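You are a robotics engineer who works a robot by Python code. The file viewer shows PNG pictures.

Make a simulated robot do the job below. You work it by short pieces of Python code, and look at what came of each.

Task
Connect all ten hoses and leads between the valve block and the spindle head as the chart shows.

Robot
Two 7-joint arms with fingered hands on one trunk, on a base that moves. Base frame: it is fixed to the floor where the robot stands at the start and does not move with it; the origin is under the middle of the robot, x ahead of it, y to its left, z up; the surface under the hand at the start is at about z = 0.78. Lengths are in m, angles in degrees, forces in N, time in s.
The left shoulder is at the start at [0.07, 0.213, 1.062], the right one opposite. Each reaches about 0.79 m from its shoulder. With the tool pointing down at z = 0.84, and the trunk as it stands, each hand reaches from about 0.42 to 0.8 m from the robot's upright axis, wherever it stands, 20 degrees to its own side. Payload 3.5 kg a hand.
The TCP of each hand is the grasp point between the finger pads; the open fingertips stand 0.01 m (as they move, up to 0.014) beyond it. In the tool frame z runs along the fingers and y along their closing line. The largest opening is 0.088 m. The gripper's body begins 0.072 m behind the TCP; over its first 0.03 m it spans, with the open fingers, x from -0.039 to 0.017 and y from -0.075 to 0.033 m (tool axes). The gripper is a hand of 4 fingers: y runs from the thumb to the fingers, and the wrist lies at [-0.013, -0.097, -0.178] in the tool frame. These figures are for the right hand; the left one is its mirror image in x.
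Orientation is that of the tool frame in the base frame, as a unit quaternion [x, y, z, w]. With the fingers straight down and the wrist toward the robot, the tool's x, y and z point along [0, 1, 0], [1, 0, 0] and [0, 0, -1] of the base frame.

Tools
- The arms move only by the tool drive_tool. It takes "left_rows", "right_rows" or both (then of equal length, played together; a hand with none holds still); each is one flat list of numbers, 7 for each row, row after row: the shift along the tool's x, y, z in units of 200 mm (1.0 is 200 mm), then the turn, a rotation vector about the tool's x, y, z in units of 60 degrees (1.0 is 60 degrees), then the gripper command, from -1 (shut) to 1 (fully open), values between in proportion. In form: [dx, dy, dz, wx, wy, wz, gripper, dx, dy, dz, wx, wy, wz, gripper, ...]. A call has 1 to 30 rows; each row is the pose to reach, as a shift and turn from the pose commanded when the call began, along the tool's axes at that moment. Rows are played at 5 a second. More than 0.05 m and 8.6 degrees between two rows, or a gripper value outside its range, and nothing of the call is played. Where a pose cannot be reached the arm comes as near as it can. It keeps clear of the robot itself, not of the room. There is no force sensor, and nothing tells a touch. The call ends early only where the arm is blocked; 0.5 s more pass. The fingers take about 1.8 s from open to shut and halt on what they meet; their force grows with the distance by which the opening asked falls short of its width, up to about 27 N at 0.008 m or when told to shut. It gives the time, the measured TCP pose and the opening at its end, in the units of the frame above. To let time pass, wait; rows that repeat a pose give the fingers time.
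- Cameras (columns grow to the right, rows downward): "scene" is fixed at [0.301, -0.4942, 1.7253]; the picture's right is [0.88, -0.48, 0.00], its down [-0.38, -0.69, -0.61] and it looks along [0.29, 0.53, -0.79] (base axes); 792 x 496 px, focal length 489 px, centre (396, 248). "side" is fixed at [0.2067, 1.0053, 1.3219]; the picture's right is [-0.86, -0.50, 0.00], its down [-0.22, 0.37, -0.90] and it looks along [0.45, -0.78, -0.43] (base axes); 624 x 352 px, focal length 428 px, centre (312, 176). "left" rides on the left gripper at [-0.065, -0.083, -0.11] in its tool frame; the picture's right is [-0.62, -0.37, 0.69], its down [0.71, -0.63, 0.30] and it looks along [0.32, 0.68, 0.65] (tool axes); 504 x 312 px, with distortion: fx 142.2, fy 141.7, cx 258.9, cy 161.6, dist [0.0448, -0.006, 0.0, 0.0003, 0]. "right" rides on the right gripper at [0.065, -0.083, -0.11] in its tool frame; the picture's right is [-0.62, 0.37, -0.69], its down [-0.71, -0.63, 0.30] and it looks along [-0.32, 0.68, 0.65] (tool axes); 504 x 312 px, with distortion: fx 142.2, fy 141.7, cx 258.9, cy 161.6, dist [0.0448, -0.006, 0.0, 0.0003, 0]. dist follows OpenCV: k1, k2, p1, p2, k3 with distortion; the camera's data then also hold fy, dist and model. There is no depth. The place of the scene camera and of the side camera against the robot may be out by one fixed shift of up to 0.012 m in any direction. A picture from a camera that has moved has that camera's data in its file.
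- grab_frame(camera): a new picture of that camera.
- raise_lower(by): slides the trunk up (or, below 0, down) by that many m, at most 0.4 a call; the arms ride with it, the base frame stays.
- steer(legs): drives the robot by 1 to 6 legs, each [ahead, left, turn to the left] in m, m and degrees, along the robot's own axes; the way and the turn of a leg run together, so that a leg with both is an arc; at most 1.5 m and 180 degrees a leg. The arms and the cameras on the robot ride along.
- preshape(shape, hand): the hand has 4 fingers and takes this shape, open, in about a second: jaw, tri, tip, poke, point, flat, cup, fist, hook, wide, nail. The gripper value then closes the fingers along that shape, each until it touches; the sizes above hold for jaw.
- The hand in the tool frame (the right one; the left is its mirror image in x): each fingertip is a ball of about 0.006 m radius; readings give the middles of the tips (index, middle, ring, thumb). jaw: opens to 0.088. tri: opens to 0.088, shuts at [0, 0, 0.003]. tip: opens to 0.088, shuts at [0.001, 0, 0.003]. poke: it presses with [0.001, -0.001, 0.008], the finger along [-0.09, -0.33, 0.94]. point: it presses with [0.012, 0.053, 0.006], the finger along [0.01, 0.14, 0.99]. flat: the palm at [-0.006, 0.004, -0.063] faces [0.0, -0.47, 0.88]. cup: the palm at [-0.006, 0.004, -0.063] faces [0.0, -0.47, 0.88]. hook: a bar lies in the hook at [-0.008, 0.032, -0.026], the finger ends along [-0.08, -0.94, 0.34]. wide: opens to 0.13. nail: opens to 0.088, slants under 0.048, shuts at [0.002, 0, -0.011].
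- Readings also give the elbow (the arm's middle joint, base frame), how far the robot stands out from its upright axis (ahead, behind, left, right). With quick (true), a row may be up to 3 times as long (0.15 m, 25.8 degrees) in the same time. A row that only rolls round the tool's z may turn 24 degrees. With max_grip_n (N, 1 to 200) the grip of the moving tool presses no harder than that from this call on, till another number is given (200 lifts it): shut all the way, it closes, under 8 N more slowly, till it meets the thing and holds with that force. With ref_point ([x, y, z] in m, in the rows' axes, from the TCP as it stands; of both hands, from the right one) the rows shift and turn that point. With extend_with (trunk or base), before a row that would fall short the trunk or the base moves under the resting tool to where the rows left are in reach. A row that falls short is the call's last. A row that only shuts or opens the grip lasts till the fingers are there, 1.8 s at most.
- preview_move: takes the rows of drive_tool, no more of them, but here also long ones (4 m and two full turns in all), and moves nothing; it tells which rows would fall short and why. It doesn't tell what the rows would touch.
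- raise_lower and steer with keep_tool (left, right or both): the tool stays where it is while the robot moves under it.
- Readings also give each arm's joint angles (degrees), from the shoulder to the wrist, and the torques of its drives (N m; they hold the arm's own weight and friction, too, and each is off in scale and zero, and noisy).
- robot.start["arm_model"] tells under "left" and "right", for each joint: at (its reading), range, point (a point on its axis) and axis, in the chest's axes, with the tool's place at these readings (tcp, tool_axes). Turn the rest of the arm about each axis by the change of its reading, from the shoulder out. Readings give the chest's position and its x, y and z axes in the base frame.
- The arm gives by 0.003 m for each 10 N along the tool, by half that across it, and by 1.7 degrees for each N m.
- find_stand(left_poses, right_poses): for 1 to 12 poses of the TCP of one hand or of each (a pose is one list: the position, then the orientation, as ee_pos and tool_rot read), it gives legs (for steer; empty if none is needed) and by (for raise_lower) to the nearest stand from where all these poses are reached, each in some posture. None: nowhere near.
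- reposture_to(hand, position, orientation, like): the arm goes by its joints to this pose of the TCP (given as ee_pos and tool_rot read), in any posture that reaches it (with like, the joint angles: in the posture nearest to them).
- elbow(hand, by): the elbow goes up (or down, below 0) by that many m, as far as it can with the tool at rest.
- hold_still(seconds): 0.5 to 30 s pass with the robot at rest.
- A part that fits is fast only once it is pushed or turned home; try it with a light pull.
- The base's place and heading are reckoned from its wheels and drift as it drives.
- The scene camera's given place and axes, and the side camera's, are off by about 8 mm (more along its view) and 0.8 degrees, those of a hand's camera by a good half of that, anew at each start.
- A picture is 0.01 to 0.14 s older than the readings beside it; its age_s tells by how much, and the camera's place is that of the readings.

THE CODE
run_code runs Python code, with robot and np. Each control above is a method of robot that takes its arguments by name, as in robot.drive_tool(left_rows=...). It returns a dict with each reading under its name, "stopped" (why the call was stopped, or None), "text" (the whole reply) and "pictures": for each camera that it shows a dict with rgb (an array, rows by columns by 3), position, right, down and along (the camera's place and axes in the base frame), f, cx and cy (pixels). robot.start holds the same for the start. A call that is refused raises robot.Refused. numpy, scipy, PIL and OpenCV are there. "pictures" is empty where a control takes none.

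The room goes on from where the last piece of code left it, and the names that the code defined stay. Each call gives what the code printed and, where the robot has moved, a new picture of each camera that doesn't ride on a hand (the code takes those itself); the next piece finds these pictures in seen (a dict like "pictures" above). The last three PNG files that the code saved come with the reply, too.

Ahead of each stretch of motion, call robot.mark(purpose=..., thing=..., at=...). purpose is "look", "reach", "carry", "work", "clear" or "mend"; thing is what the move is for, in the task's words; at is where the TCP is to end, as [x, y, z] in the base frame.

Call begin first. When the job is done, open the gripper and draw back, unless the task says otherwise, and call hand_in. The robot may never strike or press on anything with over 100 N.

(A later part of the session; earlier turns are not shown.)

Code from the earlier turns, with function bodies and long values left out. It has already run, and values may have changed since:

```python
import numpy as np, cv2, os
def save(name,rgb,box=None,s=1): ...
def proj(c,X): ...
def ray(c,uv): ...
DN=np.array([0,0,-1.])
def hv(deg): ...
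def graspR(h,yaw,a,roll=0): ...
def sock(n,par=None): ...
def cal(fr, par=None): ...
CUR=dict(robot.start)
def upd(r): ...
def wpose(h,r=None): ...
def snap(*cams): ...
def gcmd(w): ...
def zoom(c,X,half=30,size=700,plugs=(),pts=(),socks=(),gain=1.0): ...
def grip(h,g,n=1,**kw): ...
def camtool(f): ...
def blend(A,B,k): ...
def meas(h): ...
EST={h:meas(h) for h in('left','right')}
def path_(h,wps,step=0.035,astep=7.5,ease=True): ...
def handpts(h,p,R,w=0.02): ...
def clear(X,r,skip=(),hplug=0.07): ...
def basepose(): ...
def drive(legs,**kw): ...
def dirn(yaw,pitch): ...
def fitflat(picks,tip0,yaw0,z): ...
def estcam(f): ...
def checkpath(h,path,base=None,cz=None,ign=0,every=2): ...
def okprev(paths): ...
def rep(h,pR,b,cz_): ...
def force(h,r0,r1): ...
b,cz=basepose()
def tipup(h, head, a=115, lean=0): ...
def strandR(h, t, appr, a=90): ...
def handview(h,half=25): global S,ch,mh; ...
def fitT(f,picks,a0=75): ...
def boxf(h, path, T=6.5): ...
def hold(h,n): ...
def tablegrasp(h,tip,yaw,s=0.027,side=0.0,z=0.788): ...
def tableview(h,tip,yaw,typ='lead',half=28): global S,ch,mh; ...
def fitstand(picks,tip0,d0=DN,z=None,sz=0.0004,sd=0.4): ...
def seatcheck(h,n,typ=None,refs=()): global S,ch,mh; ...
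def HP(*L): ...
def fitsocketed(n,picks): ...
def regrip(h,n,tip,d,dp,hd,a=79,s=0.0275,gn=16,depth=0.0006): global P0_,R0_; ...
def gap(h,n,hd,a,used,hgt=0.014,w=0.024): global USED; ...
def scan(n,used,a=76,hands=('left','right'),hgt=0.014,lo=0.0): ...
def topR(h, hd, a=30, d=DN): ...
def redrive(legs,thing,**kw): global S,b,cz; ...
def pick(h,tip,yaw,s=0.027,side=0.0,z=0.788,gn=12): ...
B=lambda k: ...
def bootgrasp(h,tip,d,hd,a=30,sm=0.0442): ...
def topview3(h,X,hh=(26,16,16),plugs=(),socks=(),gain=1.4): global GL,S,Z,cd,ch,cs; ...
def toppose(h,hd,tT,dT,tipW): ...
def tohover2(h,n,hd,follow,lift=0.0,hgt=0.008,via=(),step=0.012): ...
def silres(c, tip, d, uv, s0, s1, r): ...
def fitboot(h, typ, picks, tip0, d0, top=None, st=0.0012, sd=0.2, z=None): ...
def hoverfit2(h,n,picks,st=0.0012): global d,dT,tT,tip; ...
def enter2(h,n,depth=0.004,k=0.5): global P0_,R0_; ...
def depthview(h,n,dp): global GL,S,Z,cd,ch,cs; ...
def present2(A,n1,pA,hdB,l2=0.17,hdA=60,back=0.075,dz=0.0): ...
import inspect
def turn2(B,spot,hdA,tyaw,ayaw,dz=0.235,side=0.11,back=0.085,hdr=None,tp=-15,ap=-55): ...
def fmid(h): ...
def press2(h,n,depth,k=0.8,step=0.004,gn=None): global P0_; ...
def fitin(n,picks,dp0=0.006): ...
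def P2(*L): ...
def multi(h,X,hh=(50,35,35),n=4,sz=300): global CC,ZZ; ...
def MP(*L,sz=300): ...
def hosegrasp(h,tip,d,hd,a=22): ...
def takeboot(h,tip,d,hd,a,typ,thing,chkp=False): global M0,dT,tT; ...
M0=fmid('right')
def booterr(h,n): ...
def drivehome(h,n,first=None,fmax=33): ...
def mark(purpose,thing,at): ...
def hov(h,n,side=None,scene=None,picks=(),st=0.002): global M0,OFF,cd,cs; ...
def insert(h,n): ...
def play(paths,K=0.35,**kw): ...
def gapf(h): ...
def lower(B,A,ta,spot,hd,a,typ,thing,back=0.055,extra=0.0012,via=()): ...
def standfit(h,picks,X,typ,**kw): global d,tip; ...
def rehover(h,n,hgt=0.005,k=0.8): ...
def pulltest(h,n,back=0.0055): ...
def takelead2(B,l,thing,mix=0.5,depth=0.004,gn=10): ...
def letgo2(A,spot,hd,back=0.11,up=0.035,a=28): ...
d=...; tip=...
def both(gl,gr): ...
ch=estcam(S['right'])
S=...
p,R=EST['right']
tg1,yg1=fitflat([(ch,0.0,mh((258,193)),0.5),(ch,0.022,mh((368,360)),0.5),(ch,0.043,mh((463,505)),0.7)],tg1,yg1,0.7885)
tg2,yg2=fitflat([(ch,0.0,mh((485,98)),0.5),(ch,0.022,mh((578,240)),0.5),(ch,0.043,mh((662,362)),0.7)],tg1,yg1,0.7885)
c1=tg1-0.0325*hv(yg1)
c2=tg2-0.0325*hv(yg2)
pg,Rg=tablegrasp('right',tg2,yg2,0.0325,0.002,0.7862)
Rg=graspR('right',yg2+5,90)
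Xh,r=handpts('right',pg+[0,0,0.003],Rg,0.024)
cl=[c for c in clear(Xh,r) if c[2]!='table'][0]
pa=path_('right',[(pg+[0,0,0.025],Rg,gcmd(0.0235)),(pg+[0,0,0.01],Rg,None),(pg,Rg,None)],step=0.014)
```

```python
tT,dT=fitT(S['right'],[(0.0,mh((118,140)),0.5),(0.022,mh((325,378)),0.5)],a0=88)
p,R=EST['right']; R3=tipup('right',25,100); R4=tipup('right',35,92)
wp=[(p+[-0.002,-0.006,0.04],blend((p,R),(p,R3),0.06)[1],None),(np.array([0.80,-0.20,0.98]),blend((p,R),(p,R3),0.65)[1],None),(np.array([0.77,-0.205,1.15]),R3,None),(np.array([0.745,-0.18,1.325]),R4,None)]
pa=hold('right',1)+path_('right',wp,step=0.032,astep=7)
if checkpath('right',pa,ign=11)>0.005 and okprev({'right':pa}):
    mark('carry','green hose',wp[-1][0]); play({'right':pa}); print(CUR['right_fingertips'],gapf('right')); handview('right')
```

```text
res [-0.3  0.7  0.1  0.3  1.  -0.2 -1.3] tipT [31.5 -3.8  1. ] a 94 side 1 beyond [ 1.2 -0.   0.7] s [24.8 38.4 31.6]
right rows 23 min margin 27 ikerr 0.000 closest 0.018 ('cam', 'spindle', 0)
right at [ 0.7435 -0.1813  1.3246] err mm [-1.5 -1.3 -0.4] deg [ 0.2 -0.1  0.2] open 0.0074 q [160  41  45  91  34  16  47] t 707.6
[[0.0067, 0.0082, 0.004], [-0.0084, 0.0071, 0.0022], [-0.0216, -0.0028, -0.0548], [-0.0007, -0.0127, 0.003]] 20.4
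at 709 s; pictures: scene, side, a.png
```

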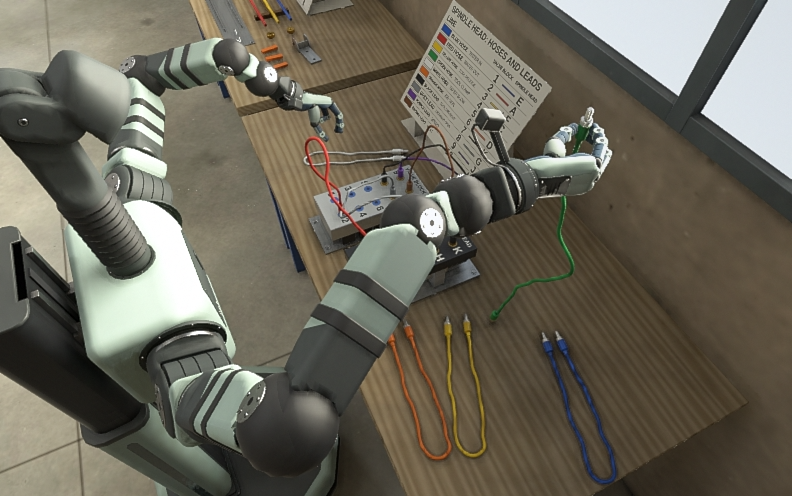

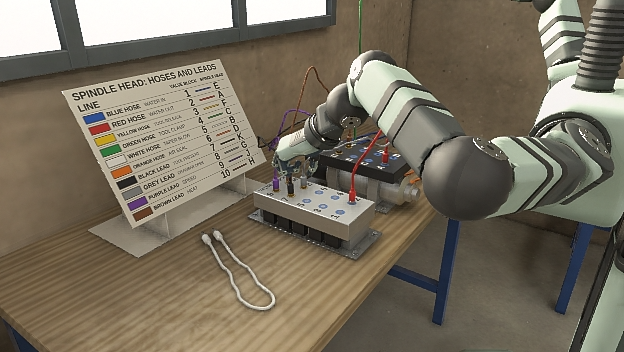

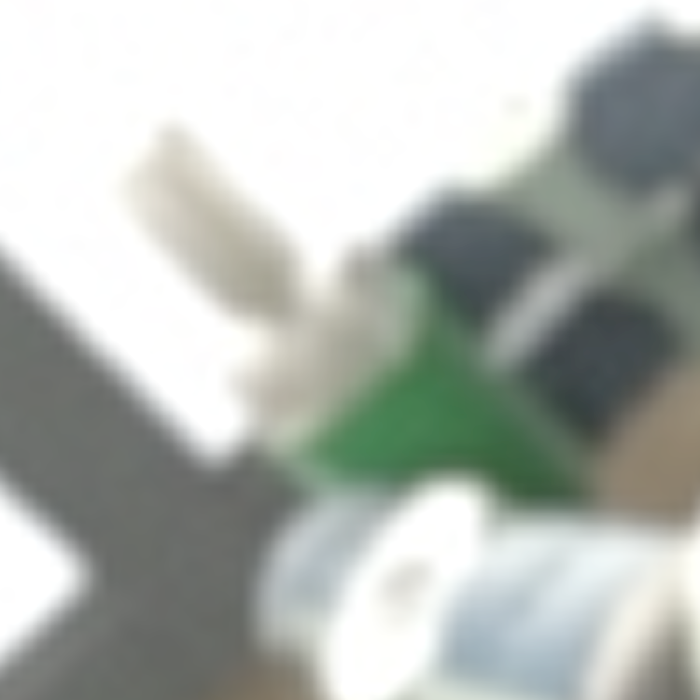

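```python
S=snap(); cs=cal(S['scene']); cd=cal(S['side']); cL=estcam(S['left']); cR=estcam(S['right'])
X=np.array([0.62,0.16,0.96]); z1=zoom(cs,X,50,600,gain=1.3); z2=zoom(cd,X,50,600,gain=1.3); z3=zoom(cL,np.array([0.66,0.2,0.94]),90,600,gain=1.3)
save('a.png',np.hstack([z1[0],z2[0],z3[0]]))
for up in (0,0.05,0.1):
    print(up,[(y,z,rep('right',(np.array([0.62,y,z]),tipup('right',hd,92)),b,cz+up).split()[0]) for y,hd in((0.0,55),(0.15,68),(0.26,75)) for z in (1.52,1.56,1.6)])
```

```text
0 [(0.0, 1.52, 'm7'), (0.0, 1.56, 'm3'), (0.0, 1.6, 'm9'), (0.15, 1.52, 'm11'), (0.15, 1.56, 'm9'), (0.15, 1.6, 'X'), (0.26, 1.52, 'X'), (0.26, 1.56, 'X'), (0.26, 1.6, 'X')]
0.05 [(0.0, 1.52, 'm13'), (0.0, 1.56, 'm9'), (0.0, 1.6, 'm4'), (0.15, 1.52, 'm17'), (0.15, 1.56, 'm12'), (0.15, 1.6, 'm8'), (0.26, 1.52, 'm14'), (0.26, 1.56, 'm3'), (0.26, 1.6, 'X')]
0.1 [(0.0, 1.52, 'm16'), (0.0, 1.56, 'm13'), (0.0, 1.6, 'm10'), (0.15, 1.52, 'm22'), (0.15, 1.56, 'm18'), (0.15, 1.6, 'm13'), (0.26, 1.52, 'm22'), (0.26, 1.56, 'm16'), (0.26, 1.6, 'm6')]
at 710 s; pictures: a.png
```

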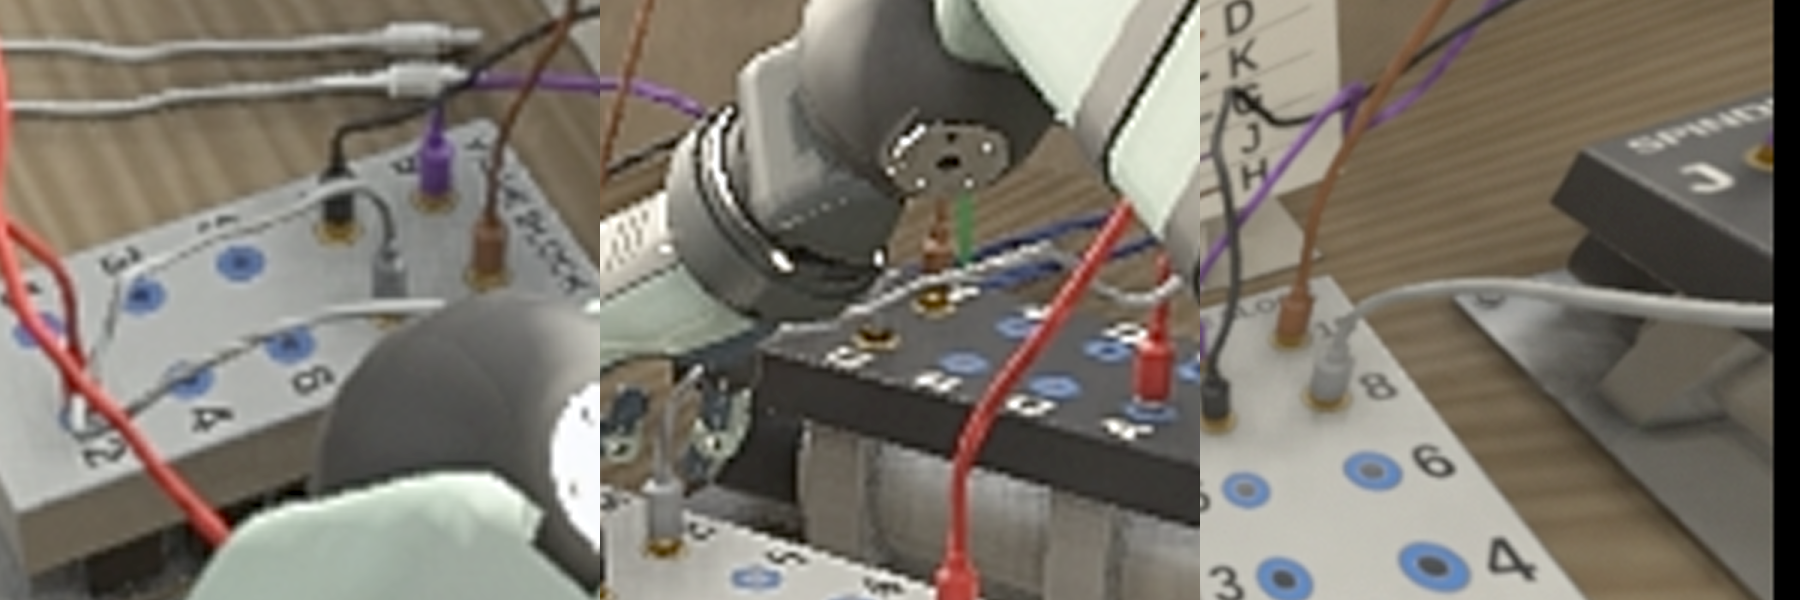

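```python
def matchc(c1,U1,c2,U2,rng=(0.6,1.5)):
    UU=np.array(U2); dense=np.vstack([np.linspace(UU[i],UU[i+1],30) for i in range(len(UU)-1)])
    for u in U1:
        r=ray(c1,u)[0]; ts=np.linspace(*rng,900); Pp=c1['position']+ts[:,None]*r; D=np.linalg.norm(proj(c2,Pp)[:,None]-dense[None],axis=2).min(1)
        print([Pp[i].round(3).tolist() for i in range(1,899) if D[i]<0.8 and D[i]<=D[i-1] and D[i]<D[i+1]][:3])
matchc(cd,[z2[1]((x-600,y)) for x,y in [(690,380),(790,330),(860,312),(950,275),(1040,247),(1110,293),(1165,290)]],cs,[z1[1](p) for p in [(388,250),(380,205),(345,185),(290,207),(200,240),(130,275),(110,330),(85,400),(110,420),(180,380),(260,345),(330,315),(420,303)]])
```

```text
[]
[[0.644, 0.206, 0.958]]
[[0.619, 0.197, 0.968], [0.641, 0.154, 0.949]]
[[0.589, 0.183, 0.984], [0.608, 0.142, 0.967]]
[[0.56, 0.169, 0.996], [0.576, 0.131, 0.981]]
[[0.537, 0.153, 0.977], [0.544, 0.136, 0.97]]
[]
at 710 s; pictures: none, as the robot has not moved
```

```python
for up in (0.0,0.1,0.15):
    c_=cz+up; f_=lambda h,g:rep(h,g,b,c_).split()[0]
    print(up,'L4',[f_('left',hosegrasp('left',sock('4')-[0,0,0.015],DN,hd,22)) for hd in(-60,-80,-95)],'RC',[f_('right',hosegrasp('right',sock('C')-[0,0,0.015],DN,hd,22)) for hd in(60,80,95)],
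      'L1',[f_('left',hosegrasp('left',sock('1')-[0,0,0.015],DN,hd,22)) for hd in(-60,-80,-95)],'RB',[f_('right',hosegrasp('right',sock('B')-[0,0,0.015],DN,hd,22)) for hd in(60,80,95)],
      'hold',f_('left',(np.array([0.66,0.06,1.14]),strandR('left',dirn(-145,-20),dirn(-55,-50)))),'picks',f_('right',tablegrasp('right',np.array([0.526,-0.04,0]),78,0.0325)),f_('right',tablegrasp('right',np.array([0.69,-0.1,0]),65,0.0325)),f_('right',tablegrasp('right',np.array([0.81,-0.22,0]),75,0.0325)),f_('left',tablegrasp('left',np.array([0.81,0.38,0]),-28,0.0325)))
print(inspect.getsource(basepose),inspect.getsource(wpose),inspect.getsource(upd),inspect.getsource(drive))
```

```text
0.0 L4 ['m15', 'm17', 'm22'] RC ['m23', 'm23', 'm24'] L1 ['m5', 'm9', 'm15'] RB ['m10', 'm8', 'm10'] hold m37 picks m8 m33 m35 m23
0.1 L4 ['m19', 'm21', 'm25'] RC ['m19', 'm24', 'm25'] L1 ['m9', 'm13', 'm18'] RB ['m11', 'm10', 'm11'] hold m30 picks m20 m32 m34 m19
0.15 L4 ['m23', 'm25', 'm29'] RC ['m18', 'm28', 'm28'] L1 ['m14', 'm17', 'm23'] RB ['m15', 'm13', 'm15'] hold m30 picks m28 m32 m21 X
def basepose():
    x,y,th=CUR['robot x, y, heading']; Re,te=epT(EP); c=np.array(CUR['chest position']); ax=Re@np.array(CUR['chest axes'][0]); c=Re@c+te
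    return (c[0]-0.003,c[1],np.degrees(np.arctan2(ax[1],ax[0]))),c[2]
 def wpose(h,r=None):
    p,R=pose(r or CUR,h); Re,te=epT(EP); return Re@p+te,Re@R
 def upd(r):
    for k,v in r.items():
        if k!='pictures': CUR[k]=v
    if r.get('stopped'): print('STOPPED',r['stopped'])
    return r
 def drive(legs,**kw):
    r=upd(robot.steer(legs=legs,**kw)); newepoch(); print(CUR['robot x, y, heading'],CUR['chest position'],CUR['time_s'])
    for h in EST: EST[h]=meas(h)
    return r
at 710 s; pictures: none, as the robot has not moved
```

```python
def trunk(by,purpose,thing,h):
    global b,cz
    mark(purpose,thing,EST[h][0]+[0,0,by]); c0=cz; upd(robot.raise_lower(by=by)); b,cz=basepose()
    for k in EST: EST[k]=blend((EST[k][0]+[0,0,cz-c0],EST[k][1]),meas(k),0.6)
    print('chest',cz,'t',CUR['time_s'],EST['left'][0],EST['right'][0])
b,cz=basepose(); trunk(0.1,'carry','green hose','right')
spot=(sock('3')+sock('4')+sock('5')+sock('6'))/4
wp=[(np.array([0.67,-0.11,1.51]),tipup('right',48,92),None),(np.array([0.625,0.04,1.575]),tipup('right',60,92),None),(np.array([0.62,0.19,1.575]),tipup('right',71,92),None),(np.array([0.622,0.262,1.555]),tipup('right',76,92),None),(np.array([0.622,0.268,1.46]),tipup('right',76,92),None)]
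pa=boxf('right',path_('right',wp,step=0.026,astep=7))
if checkpath('right',pa,ign=11)>0.005 and okprev({'right':pa}):
    mark('carry','green hose',wp[-1][0]); play({'right':pa}); print(CUR['right_fingertips'],gapf('right')); b,cz=basepose()
    multi('left',spot+[0,0,0.07],hh=(50,35,40),n=5)
```

```text
chest 1.1627 t 711.5 [0.6091 0.3704 1.0802] [ 0.7436 -0.1809  1.4248]
right rows 32 min margin 16 ikerr 0.000 closest 0.393 ('palm3', 'chart', 31)
right at [0.6218 0.2685 1.4592] err mm [-0.2  0.5 -0.8] deg [-0.1 -0.1 -0.1] open 0.0089 q [145   4  82  76  35  11  53] t 720.4
[[0.0066, 0.0084, 0.0035], [-0.0084, 0.0071, 0.0022], [-0.0216, -0.0028, -0.0548], [-0.0004, -0.0135, 0.0032]] 21.2
at 724 s; pictures: scene, side, a.png
```

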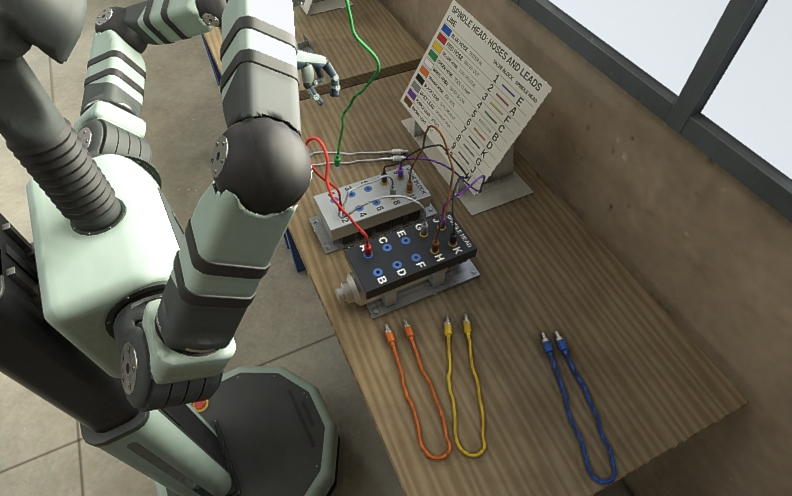

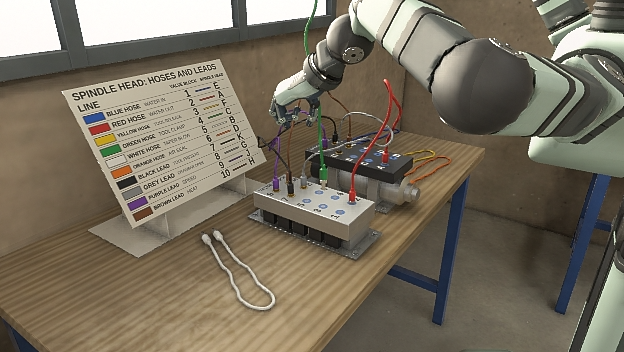

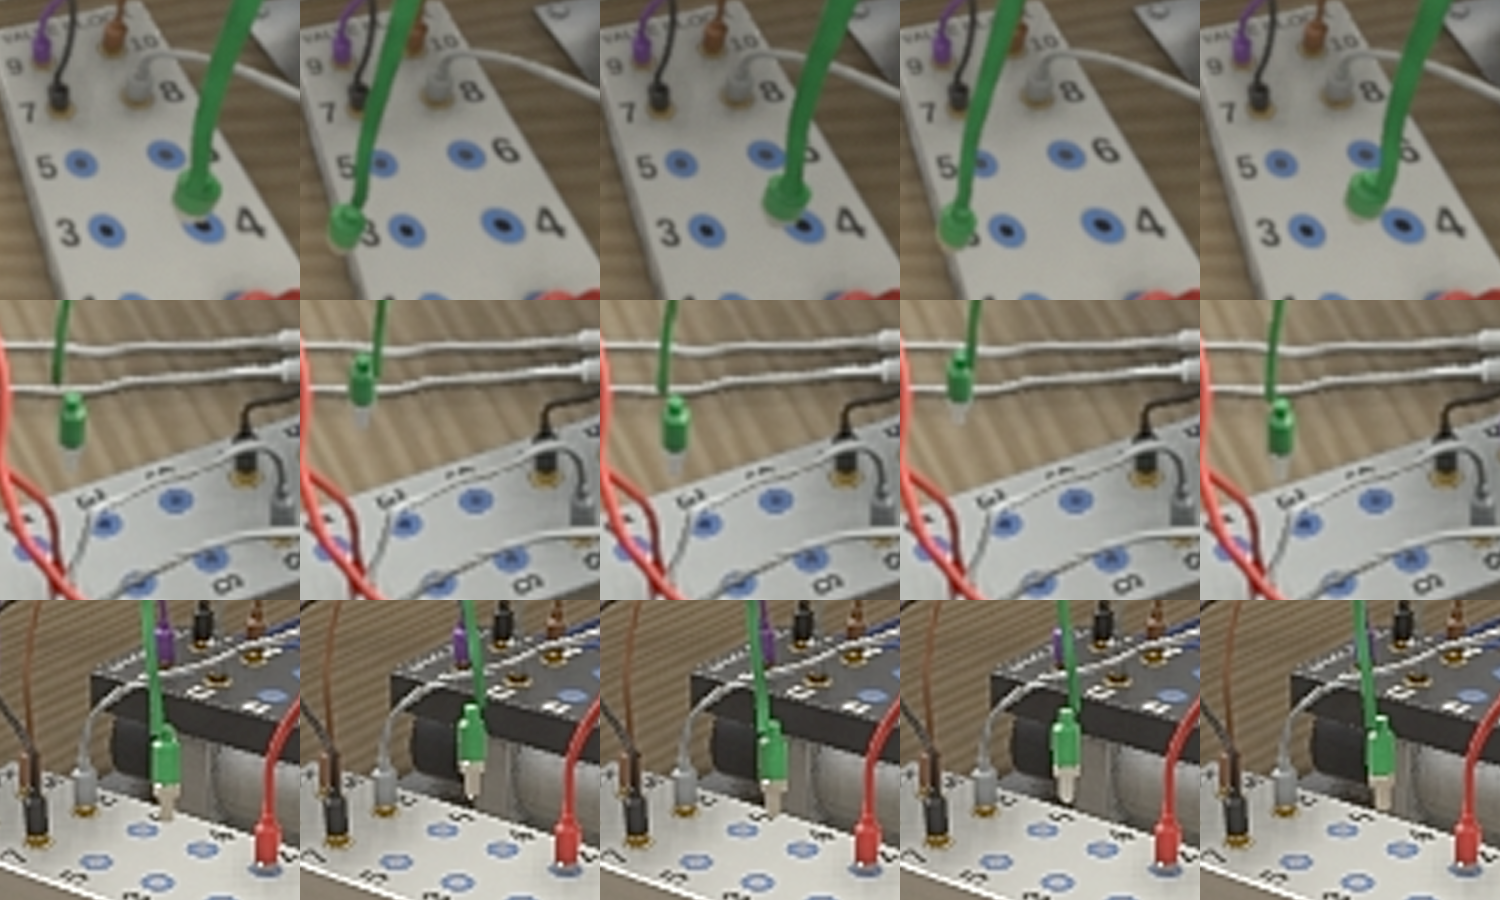

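```python
ta,da=fitstand(MP((0,0.043,122,205,2),(1,0.0,68,450,1.5),(1,0.043,69,395,1.5),(2,0.0,171,808,1.0),(2,0.043,168,735,1.0)),spot+[0,0,0.05],sd=0.1); print(ta-EST['right'][0])
lower('right','left',ta,spot+[-0.002,0.002,0],-80,22,'hose','boot of the green plug',back=0.07)
```

```text
res [ 0.  -0.8 -0.5  0.4  0.3 -0.1 -0.  -0.  -0.3  0.9  0.2] sd mm [1.9 2.6 1.6] deg [3.5 3.2] tip [0.5941 0.2869 0.9164] d [-0.041  0.049 -0.998] lean 4
[-0.0279  0.0187 -0.5433]
left rows 10 min margin 16 ikerr 0.000 closest 0.061 ('idx1', '7', 9)
L m25 e0.000 R m32 e0.000 gap 0.261 j5/th1
right at [0.6536 0.2362 1.4011] err mm [ 1.6  0.1 -1.4] deg [-0.1 -0.  -0.1] open 0.0085 q [138  12  80  86  29  18  49] t 729.4
left at [0.6132 0.3246 0.9296] err mm [ 1.4 -0.2 -0.5] deg [-0.1 -0.1 -0. ] open 0.0274 q [107  71  65 119  42  20 -32] t 729.4
loc left ['1', '3', '4', '5', '6'] shift mm [0.8 0.3 0.1] deg [ 0.01 -0.02 -0.01] rms px 0.03
at 729 s; pictures: scene, side, a.png
```

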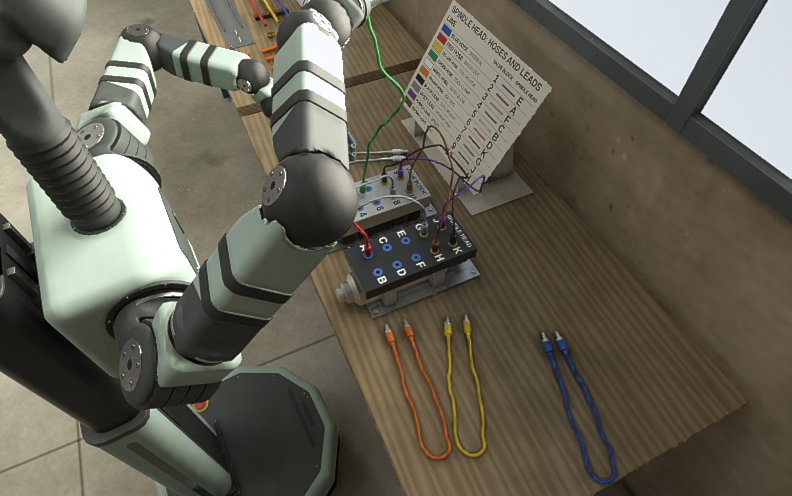

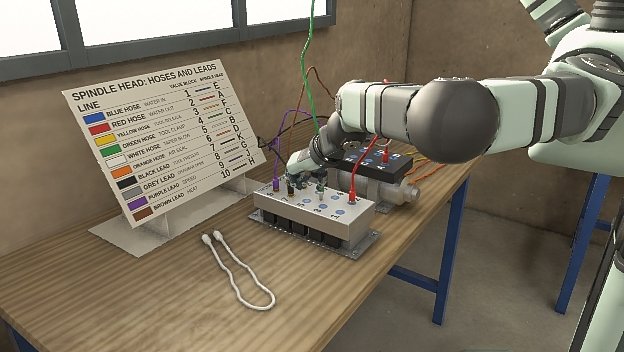

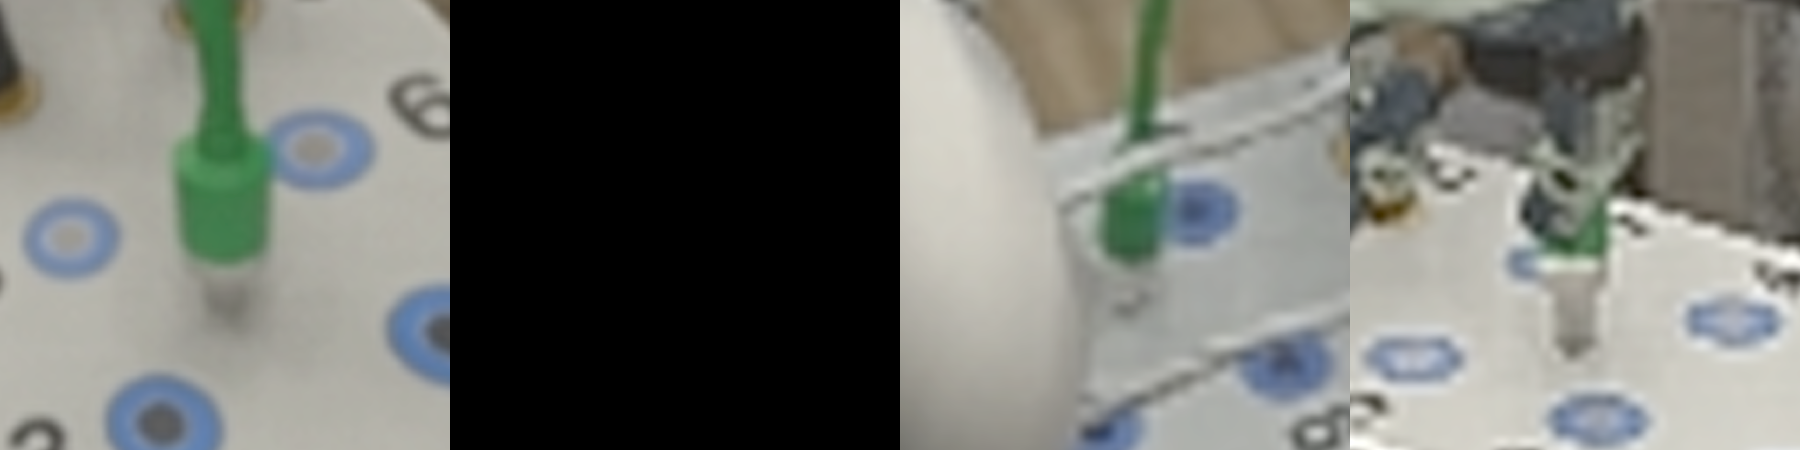

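```python
standfit('left',[(0,0.043,222,158,0.4),(0,0.022,224,235,0.6),(0,0.0,226,305,0.8),(0,0.053,221,115,1.0),(2,0.0,1130,305,0.8),(2,0.022,1132,245,0.7),(3,0.0,1573,352,0.6),(3,0.022,1572,252,0.6)],spot,'hose',z=spot[2],sz=0.001)
f=snap('left')['left']; u=np.round(proj(ch,tip-0.03*d)[0]).astype(int); sl_=np.s_[u[1]-14:u[1]+14,u[0]-14:u[0]+14]
def still(h,X):
    f=snap(h)[h]; u=np.round(proj(ch,X)[0]).astype(int); sl_=np.s_[u[1]-14:u[1]+14,u[0]-14:u[0]+14]; A=S[h]['rgb'][sl_].astype(np.float32).mean(2); B=f['rgb'][sl_].astype(np.float32).mean(2)
    return np.corrcoef(A.ravel(),B.ravel())[0,1]
k=still('left',tip-0.03*d); print(k,gapf('right'))
if k>0.98: takeboot('left',tip,d,-80,22,'hose','boot of the green plug'); print(gapf('left'))
```

```text
res [-0.3  0.  -0.1 -0.1 -0.2 -0.2 -0.5  0.1  0.2 -0.7  0.6 -0.3 -0.4  0.3  0.2  0.2 -0.1] sd mm [0.8 0.7 0.7] deg [1.4 1. ] tip [0.6236 0.2575 0.8602] d [-0.08   0.085 -0.993] lean 7
0.9996344871624583 21.2
left at [0.6268 0.2554 0.9143] err mm [-1.   1.4 -0.3] deg [-0.   0.3  0.1] open 0.0185 q [104  51  69 114  52  24 -17] t 731.7
left open 0.0023 tips [[-0.0065, 0.0063, 0.0034], [-0.0002, -0.0066, 0.0022]] t 733.4
[[-0.0065, 0.0063, 0.0034], [0.0081, 0.0053, 0.0039], [0.021, -0.0061, -0.051], [-0.0002, -0.0066, 0.0022]]
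loc left ['1', '3', '4', '6'] shift mm [-0.4  0.6  0.3] deg [ 0.02  0.02 -0.  ] rms px 0.04
12.4
at 734 s; pictures: scene, side, b.png, a.png
```

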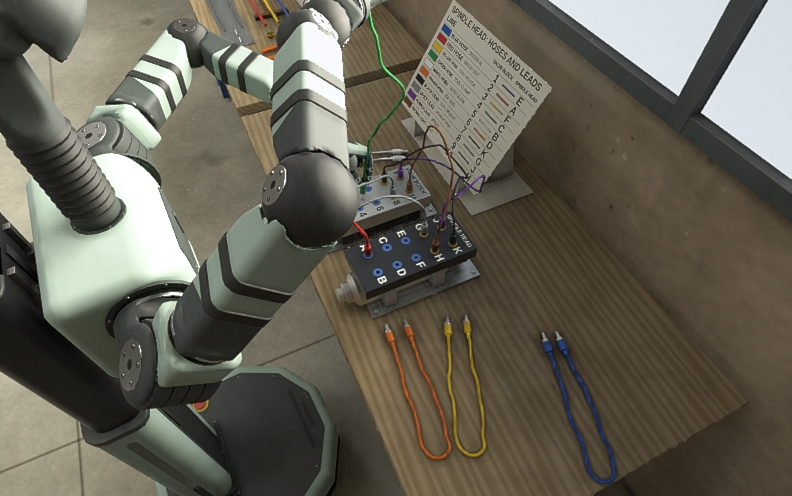

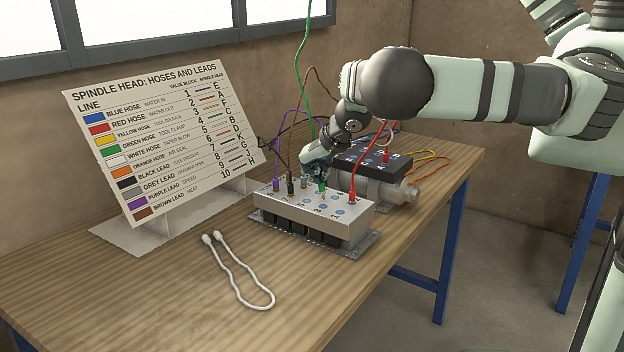

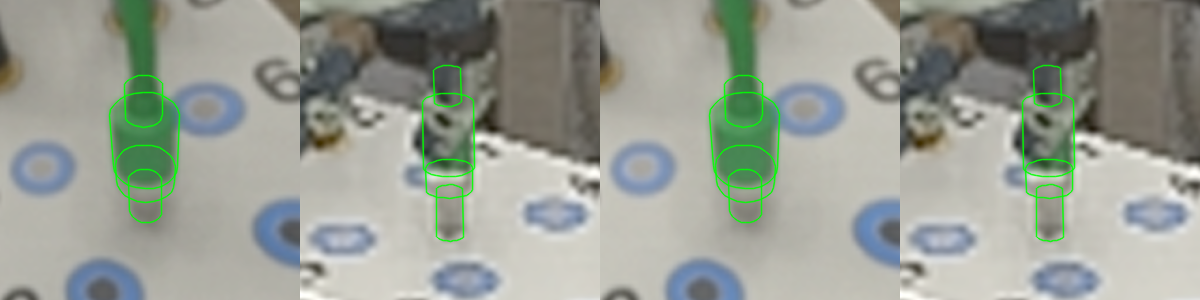

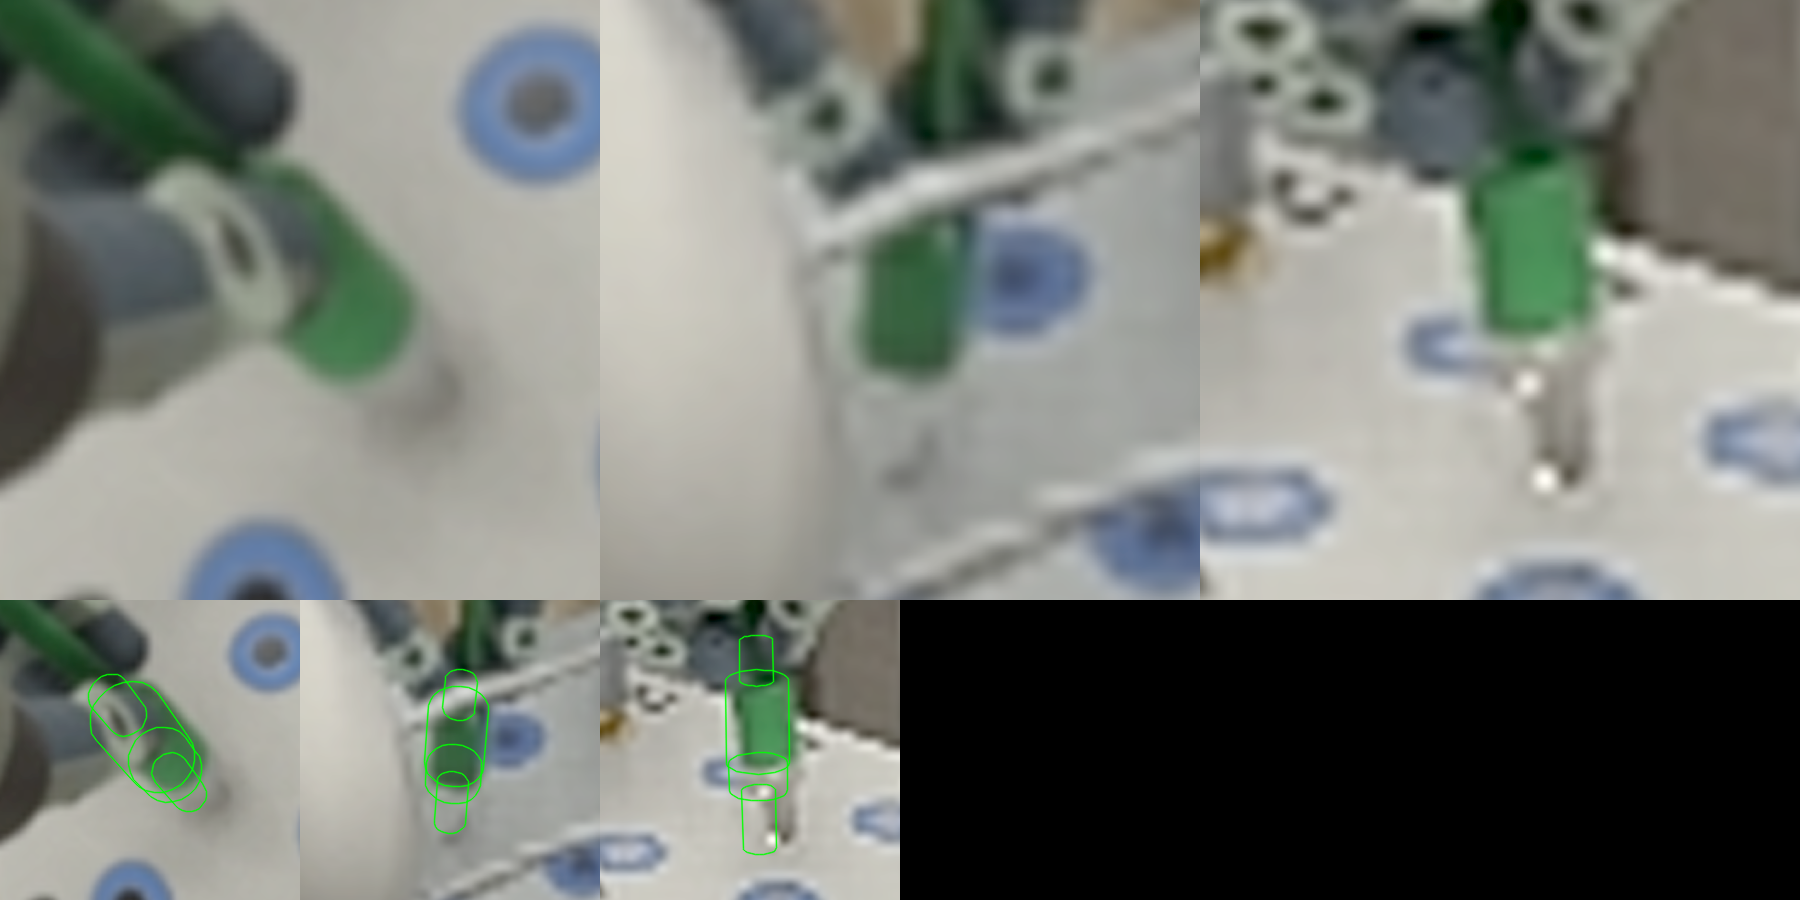

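```python
def gripfit(h,typ,picks,st=0.002):
    global tip,d,tT,dT,M0
    p,R=EST[h]=blend(EST[h],camtool(GL),0.6); tip,d=fitboot(h,typ,HP(*picks),tip,d,top=(0.052 if typ=='hose' else 0.047,p+R@fmid(h)),st=st); tT=R.T@(tip-p); dT=R.T@d; M0=fmid(h); print('tipT',(tT*1000).round(1),dT.round(2))
gripfit('left','hose',[(0,0.0,432,385,1.0),(0,'s',413,300,0.5),(0,'s',350,205,0.5),(0,'s',348,382,0.5),(1,0.0,905,465,0.8),(1,'s',860,320,0.5),(1,'s',965,320,0.5),(2,0.0,1562,478,0.6),(2,0.022,1540,322,0.6),(2,'s',1475,230,0.5),(2,'s',1595,230,0.5)])
tohover2('left','4',-82,np.array([-0.02,-0.03,-0.012]),lift=0.009); print(gapf('right'))
```

```text
res [ 0.1 -0.5  0.2  0.  -0.5  0.  -0.8  0.4 -0.3 -0.1  0.6 -0.9 -0.6 -0.6  0.  -0.  -0.7 -0.7  0. ] sd mm [0.8 0.8 0.9] deg [1.8 1.7] d [-0.11  -0.013 -0.994]
tipT [14.2 -2.8 52.6] [ 0.29 -0.05  0.96]
left at [0.6017 0.2314 0.9229] err mm [-0.8  0.5 -0.2] deg [ 0.   0.3 -0.1] open 0.0018 q [104  52  68 125  52  34 -13] t 735.3
right at [0.6324 0.2057 1.3899] err mm [-0.2 -0.4 -0.2] deg [ 0.  0. -0.] open 0.0081 q [139  19  80  97  30  21  51] t 735.3
loc left ['3', 'E'] shift mm [-0.3 -0.1 -0. ] deg [ 0.01  0.01 -0.02] rms px 0.02
[[-0.008, 0.0059, 0.0045], [0.0081, 0.0053, 0.0039], [0.0208, -0.0046, -0.0509], [-0.0004, -0.0087, 0.0026]]
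22.5
at 735 s; pictures: scene, side, a.png
```

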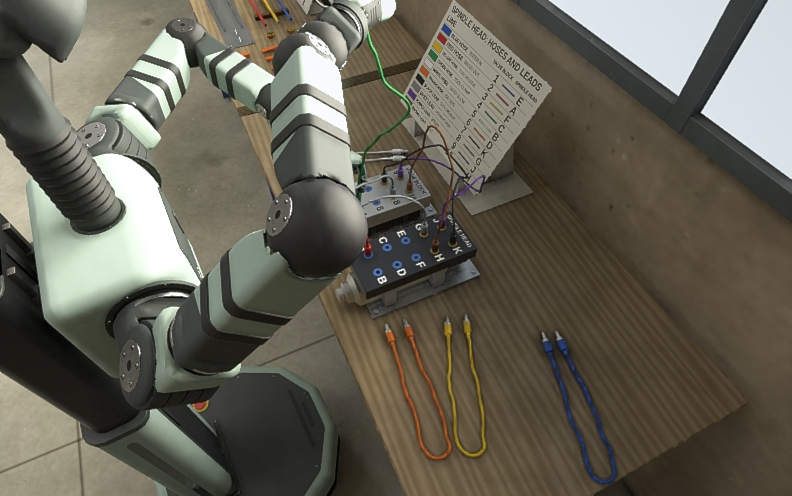

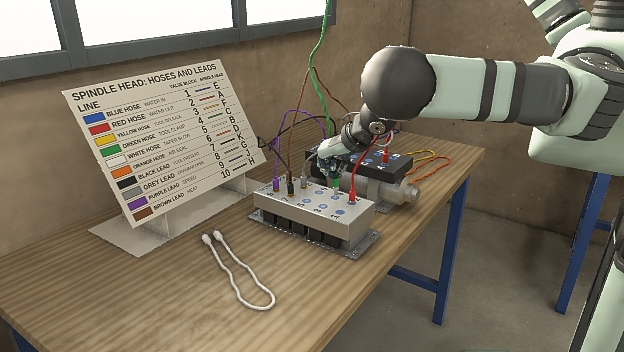

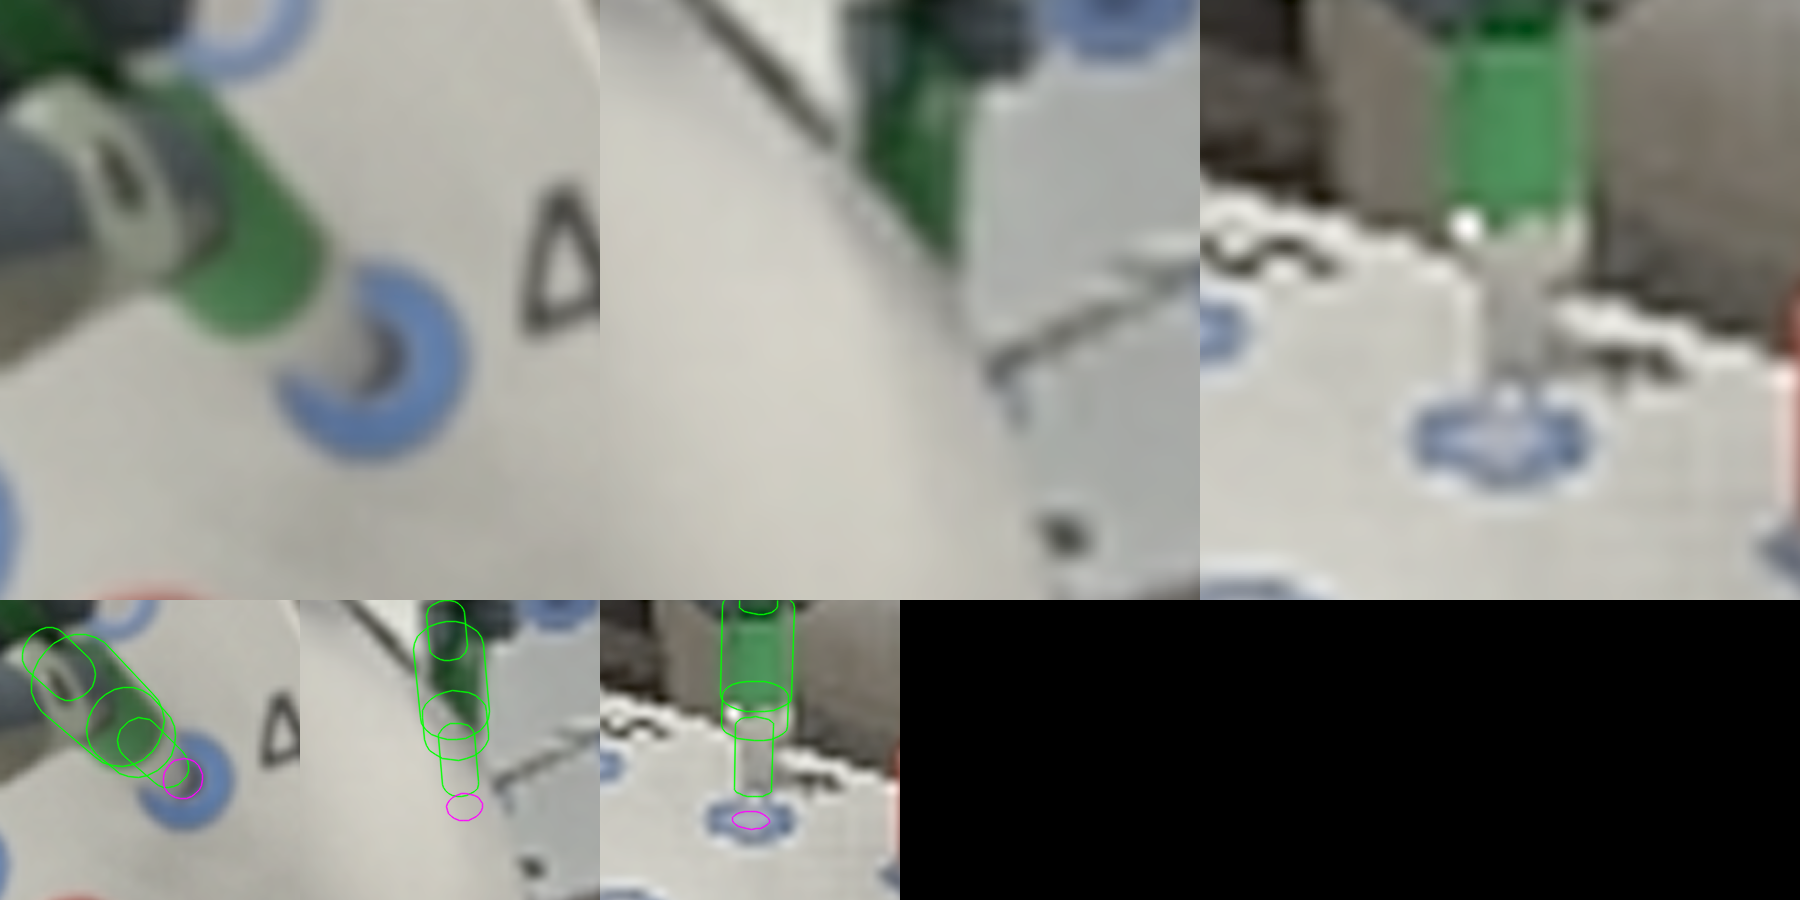

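```python
hov('left','4',side=(1503,440),picks=[(0,'s',235,125,0.5),(0,'s',312,215,0.5),(0,'s',322,280,0.5),(0,'s',245,342,0.5),(0,'s',180,300,0.5),(0,0.0,345,355,1.0),(2,'s',1448,90,0.4),(2,'s',1448,190,0.4),(2,'s',1590,90,0.4),(2,'s',1586,190,0.4),(2,0.022,1517,208,0.5),(2,0.0,1513,385,0.7)])
insert('left','4'); print(gapf('right'))
```

```text
res [ 0.2  0.2 -0.5  0.  -0.5 -1.  -0.4 -0.2 -1.4 -0.3 -0.4 -0.3 -0.3  0.2 -0.2 -0.1 -0.6  0.2  0.1] sd mm [0.9 0.9 0.8] deg [1.9 1.7] d [-0.027 -0.    -1.   ]
offset mm [-1.6  0.5  7. ] tipT [14.9 -3.7 53.3] dT [ 0.29 -0.07  0.95]
left at [0.6026 0.2309 0.9114] err mm [0.1 0.3 1.4] deg [-0.1  0.1 -0. ] open 0.0005 q [102  52  67 124  48  37 -16] t 736.7
force [ 0.1 -0.3 -3.2] [[-7.2, 7.0, 3.3], [8.1, 5.3, 3.9], [0.1, -7.9, 3.2]]
loc left ['1', 'E'] shift mm [1.  0.3 1.5] deg [ 0.04 -0.03 -0.09] rms px 0.08
[ 1.4072  0.4333 -4.5429]
cmd 18 force [-1.5 -1.  -7.2] depth [-1.5 -0.4 12.8] open 0.0008 [[-7.6, 6.3, 3.9], [6.6, 4.9, 2.4], [0.1, -7.9, 3.2]] t 737.9
   boot off / tip depth mm [  1.4  -0.3 -12.4]
cmd 26 force [-4.3 -0.5 -8.4] depth [-1.9 -0.5 17.2] open 0.0012 [[-7.6, 6.3, 3.9], [7.1, 5.0, 2.5], [-0.6, -8.3, 2.8]] t 738.6
   boot off / tip depth mm [  0.5  -0.1 -16.6]
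cmd 33 force [ -5.9  -1.  -15.2] depth [-3.6 -1.  19.9] open 0.002 [[-7.6, 6.3, 3.9], [7.0, 4.3, 1.8], [-0.3, -10.3, 2.4]] t 739.3
   boot off / tip depth mm [  0.7   0.6 -19.1]
cmd 40 force [ -3.2  -3.7 -26.1] depth [-5.4 -0.5 20.5] open 0.0041 [[-7.3, 4.0, 3.2], [6.8, 4.1, -0.9], [-0.3, -10.3, 2.4]] t 740.3
   boot off / tip depth mm [  1.2  -0.3 -19. ]
bottomed
22.2
at 740 s; pictures: scene, side, c.png, a.png
```

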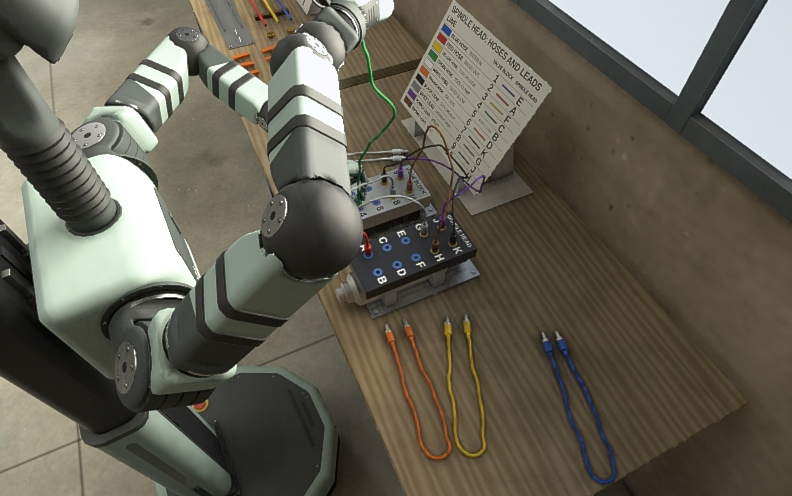

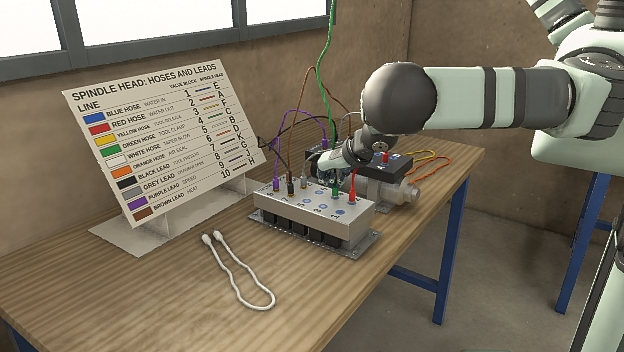

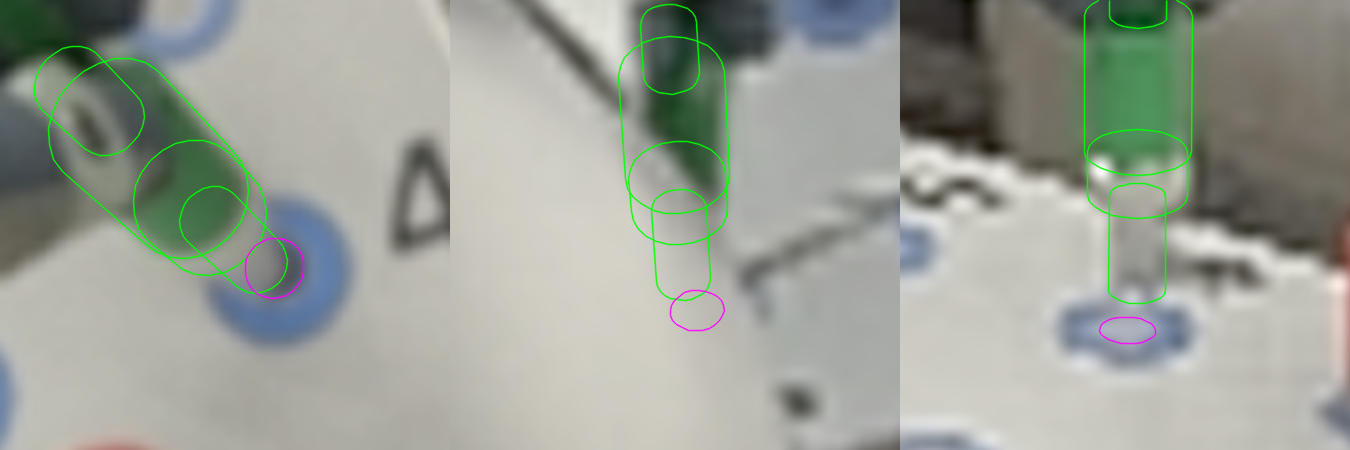

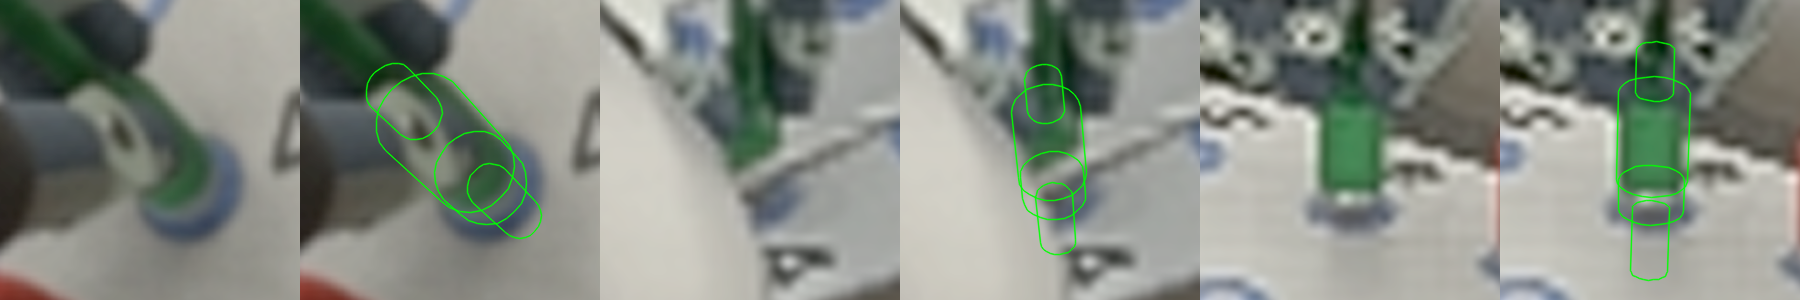

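```python
import inspect
pulltest('left','4')
```

```text
cmd 14 force [-3.6 -1.   4. ] depth [-0.9 -0.4 15.5] open 0.0013 [[-8.3, 6.3, 3.9], [7.6, 6.7, 2.8], [-0.2, -7.3, 2.2]] t 741.6
[ -0.6017  -0.2032 -14.7141]
at 742 s; pictures: scene, side, a.png
```

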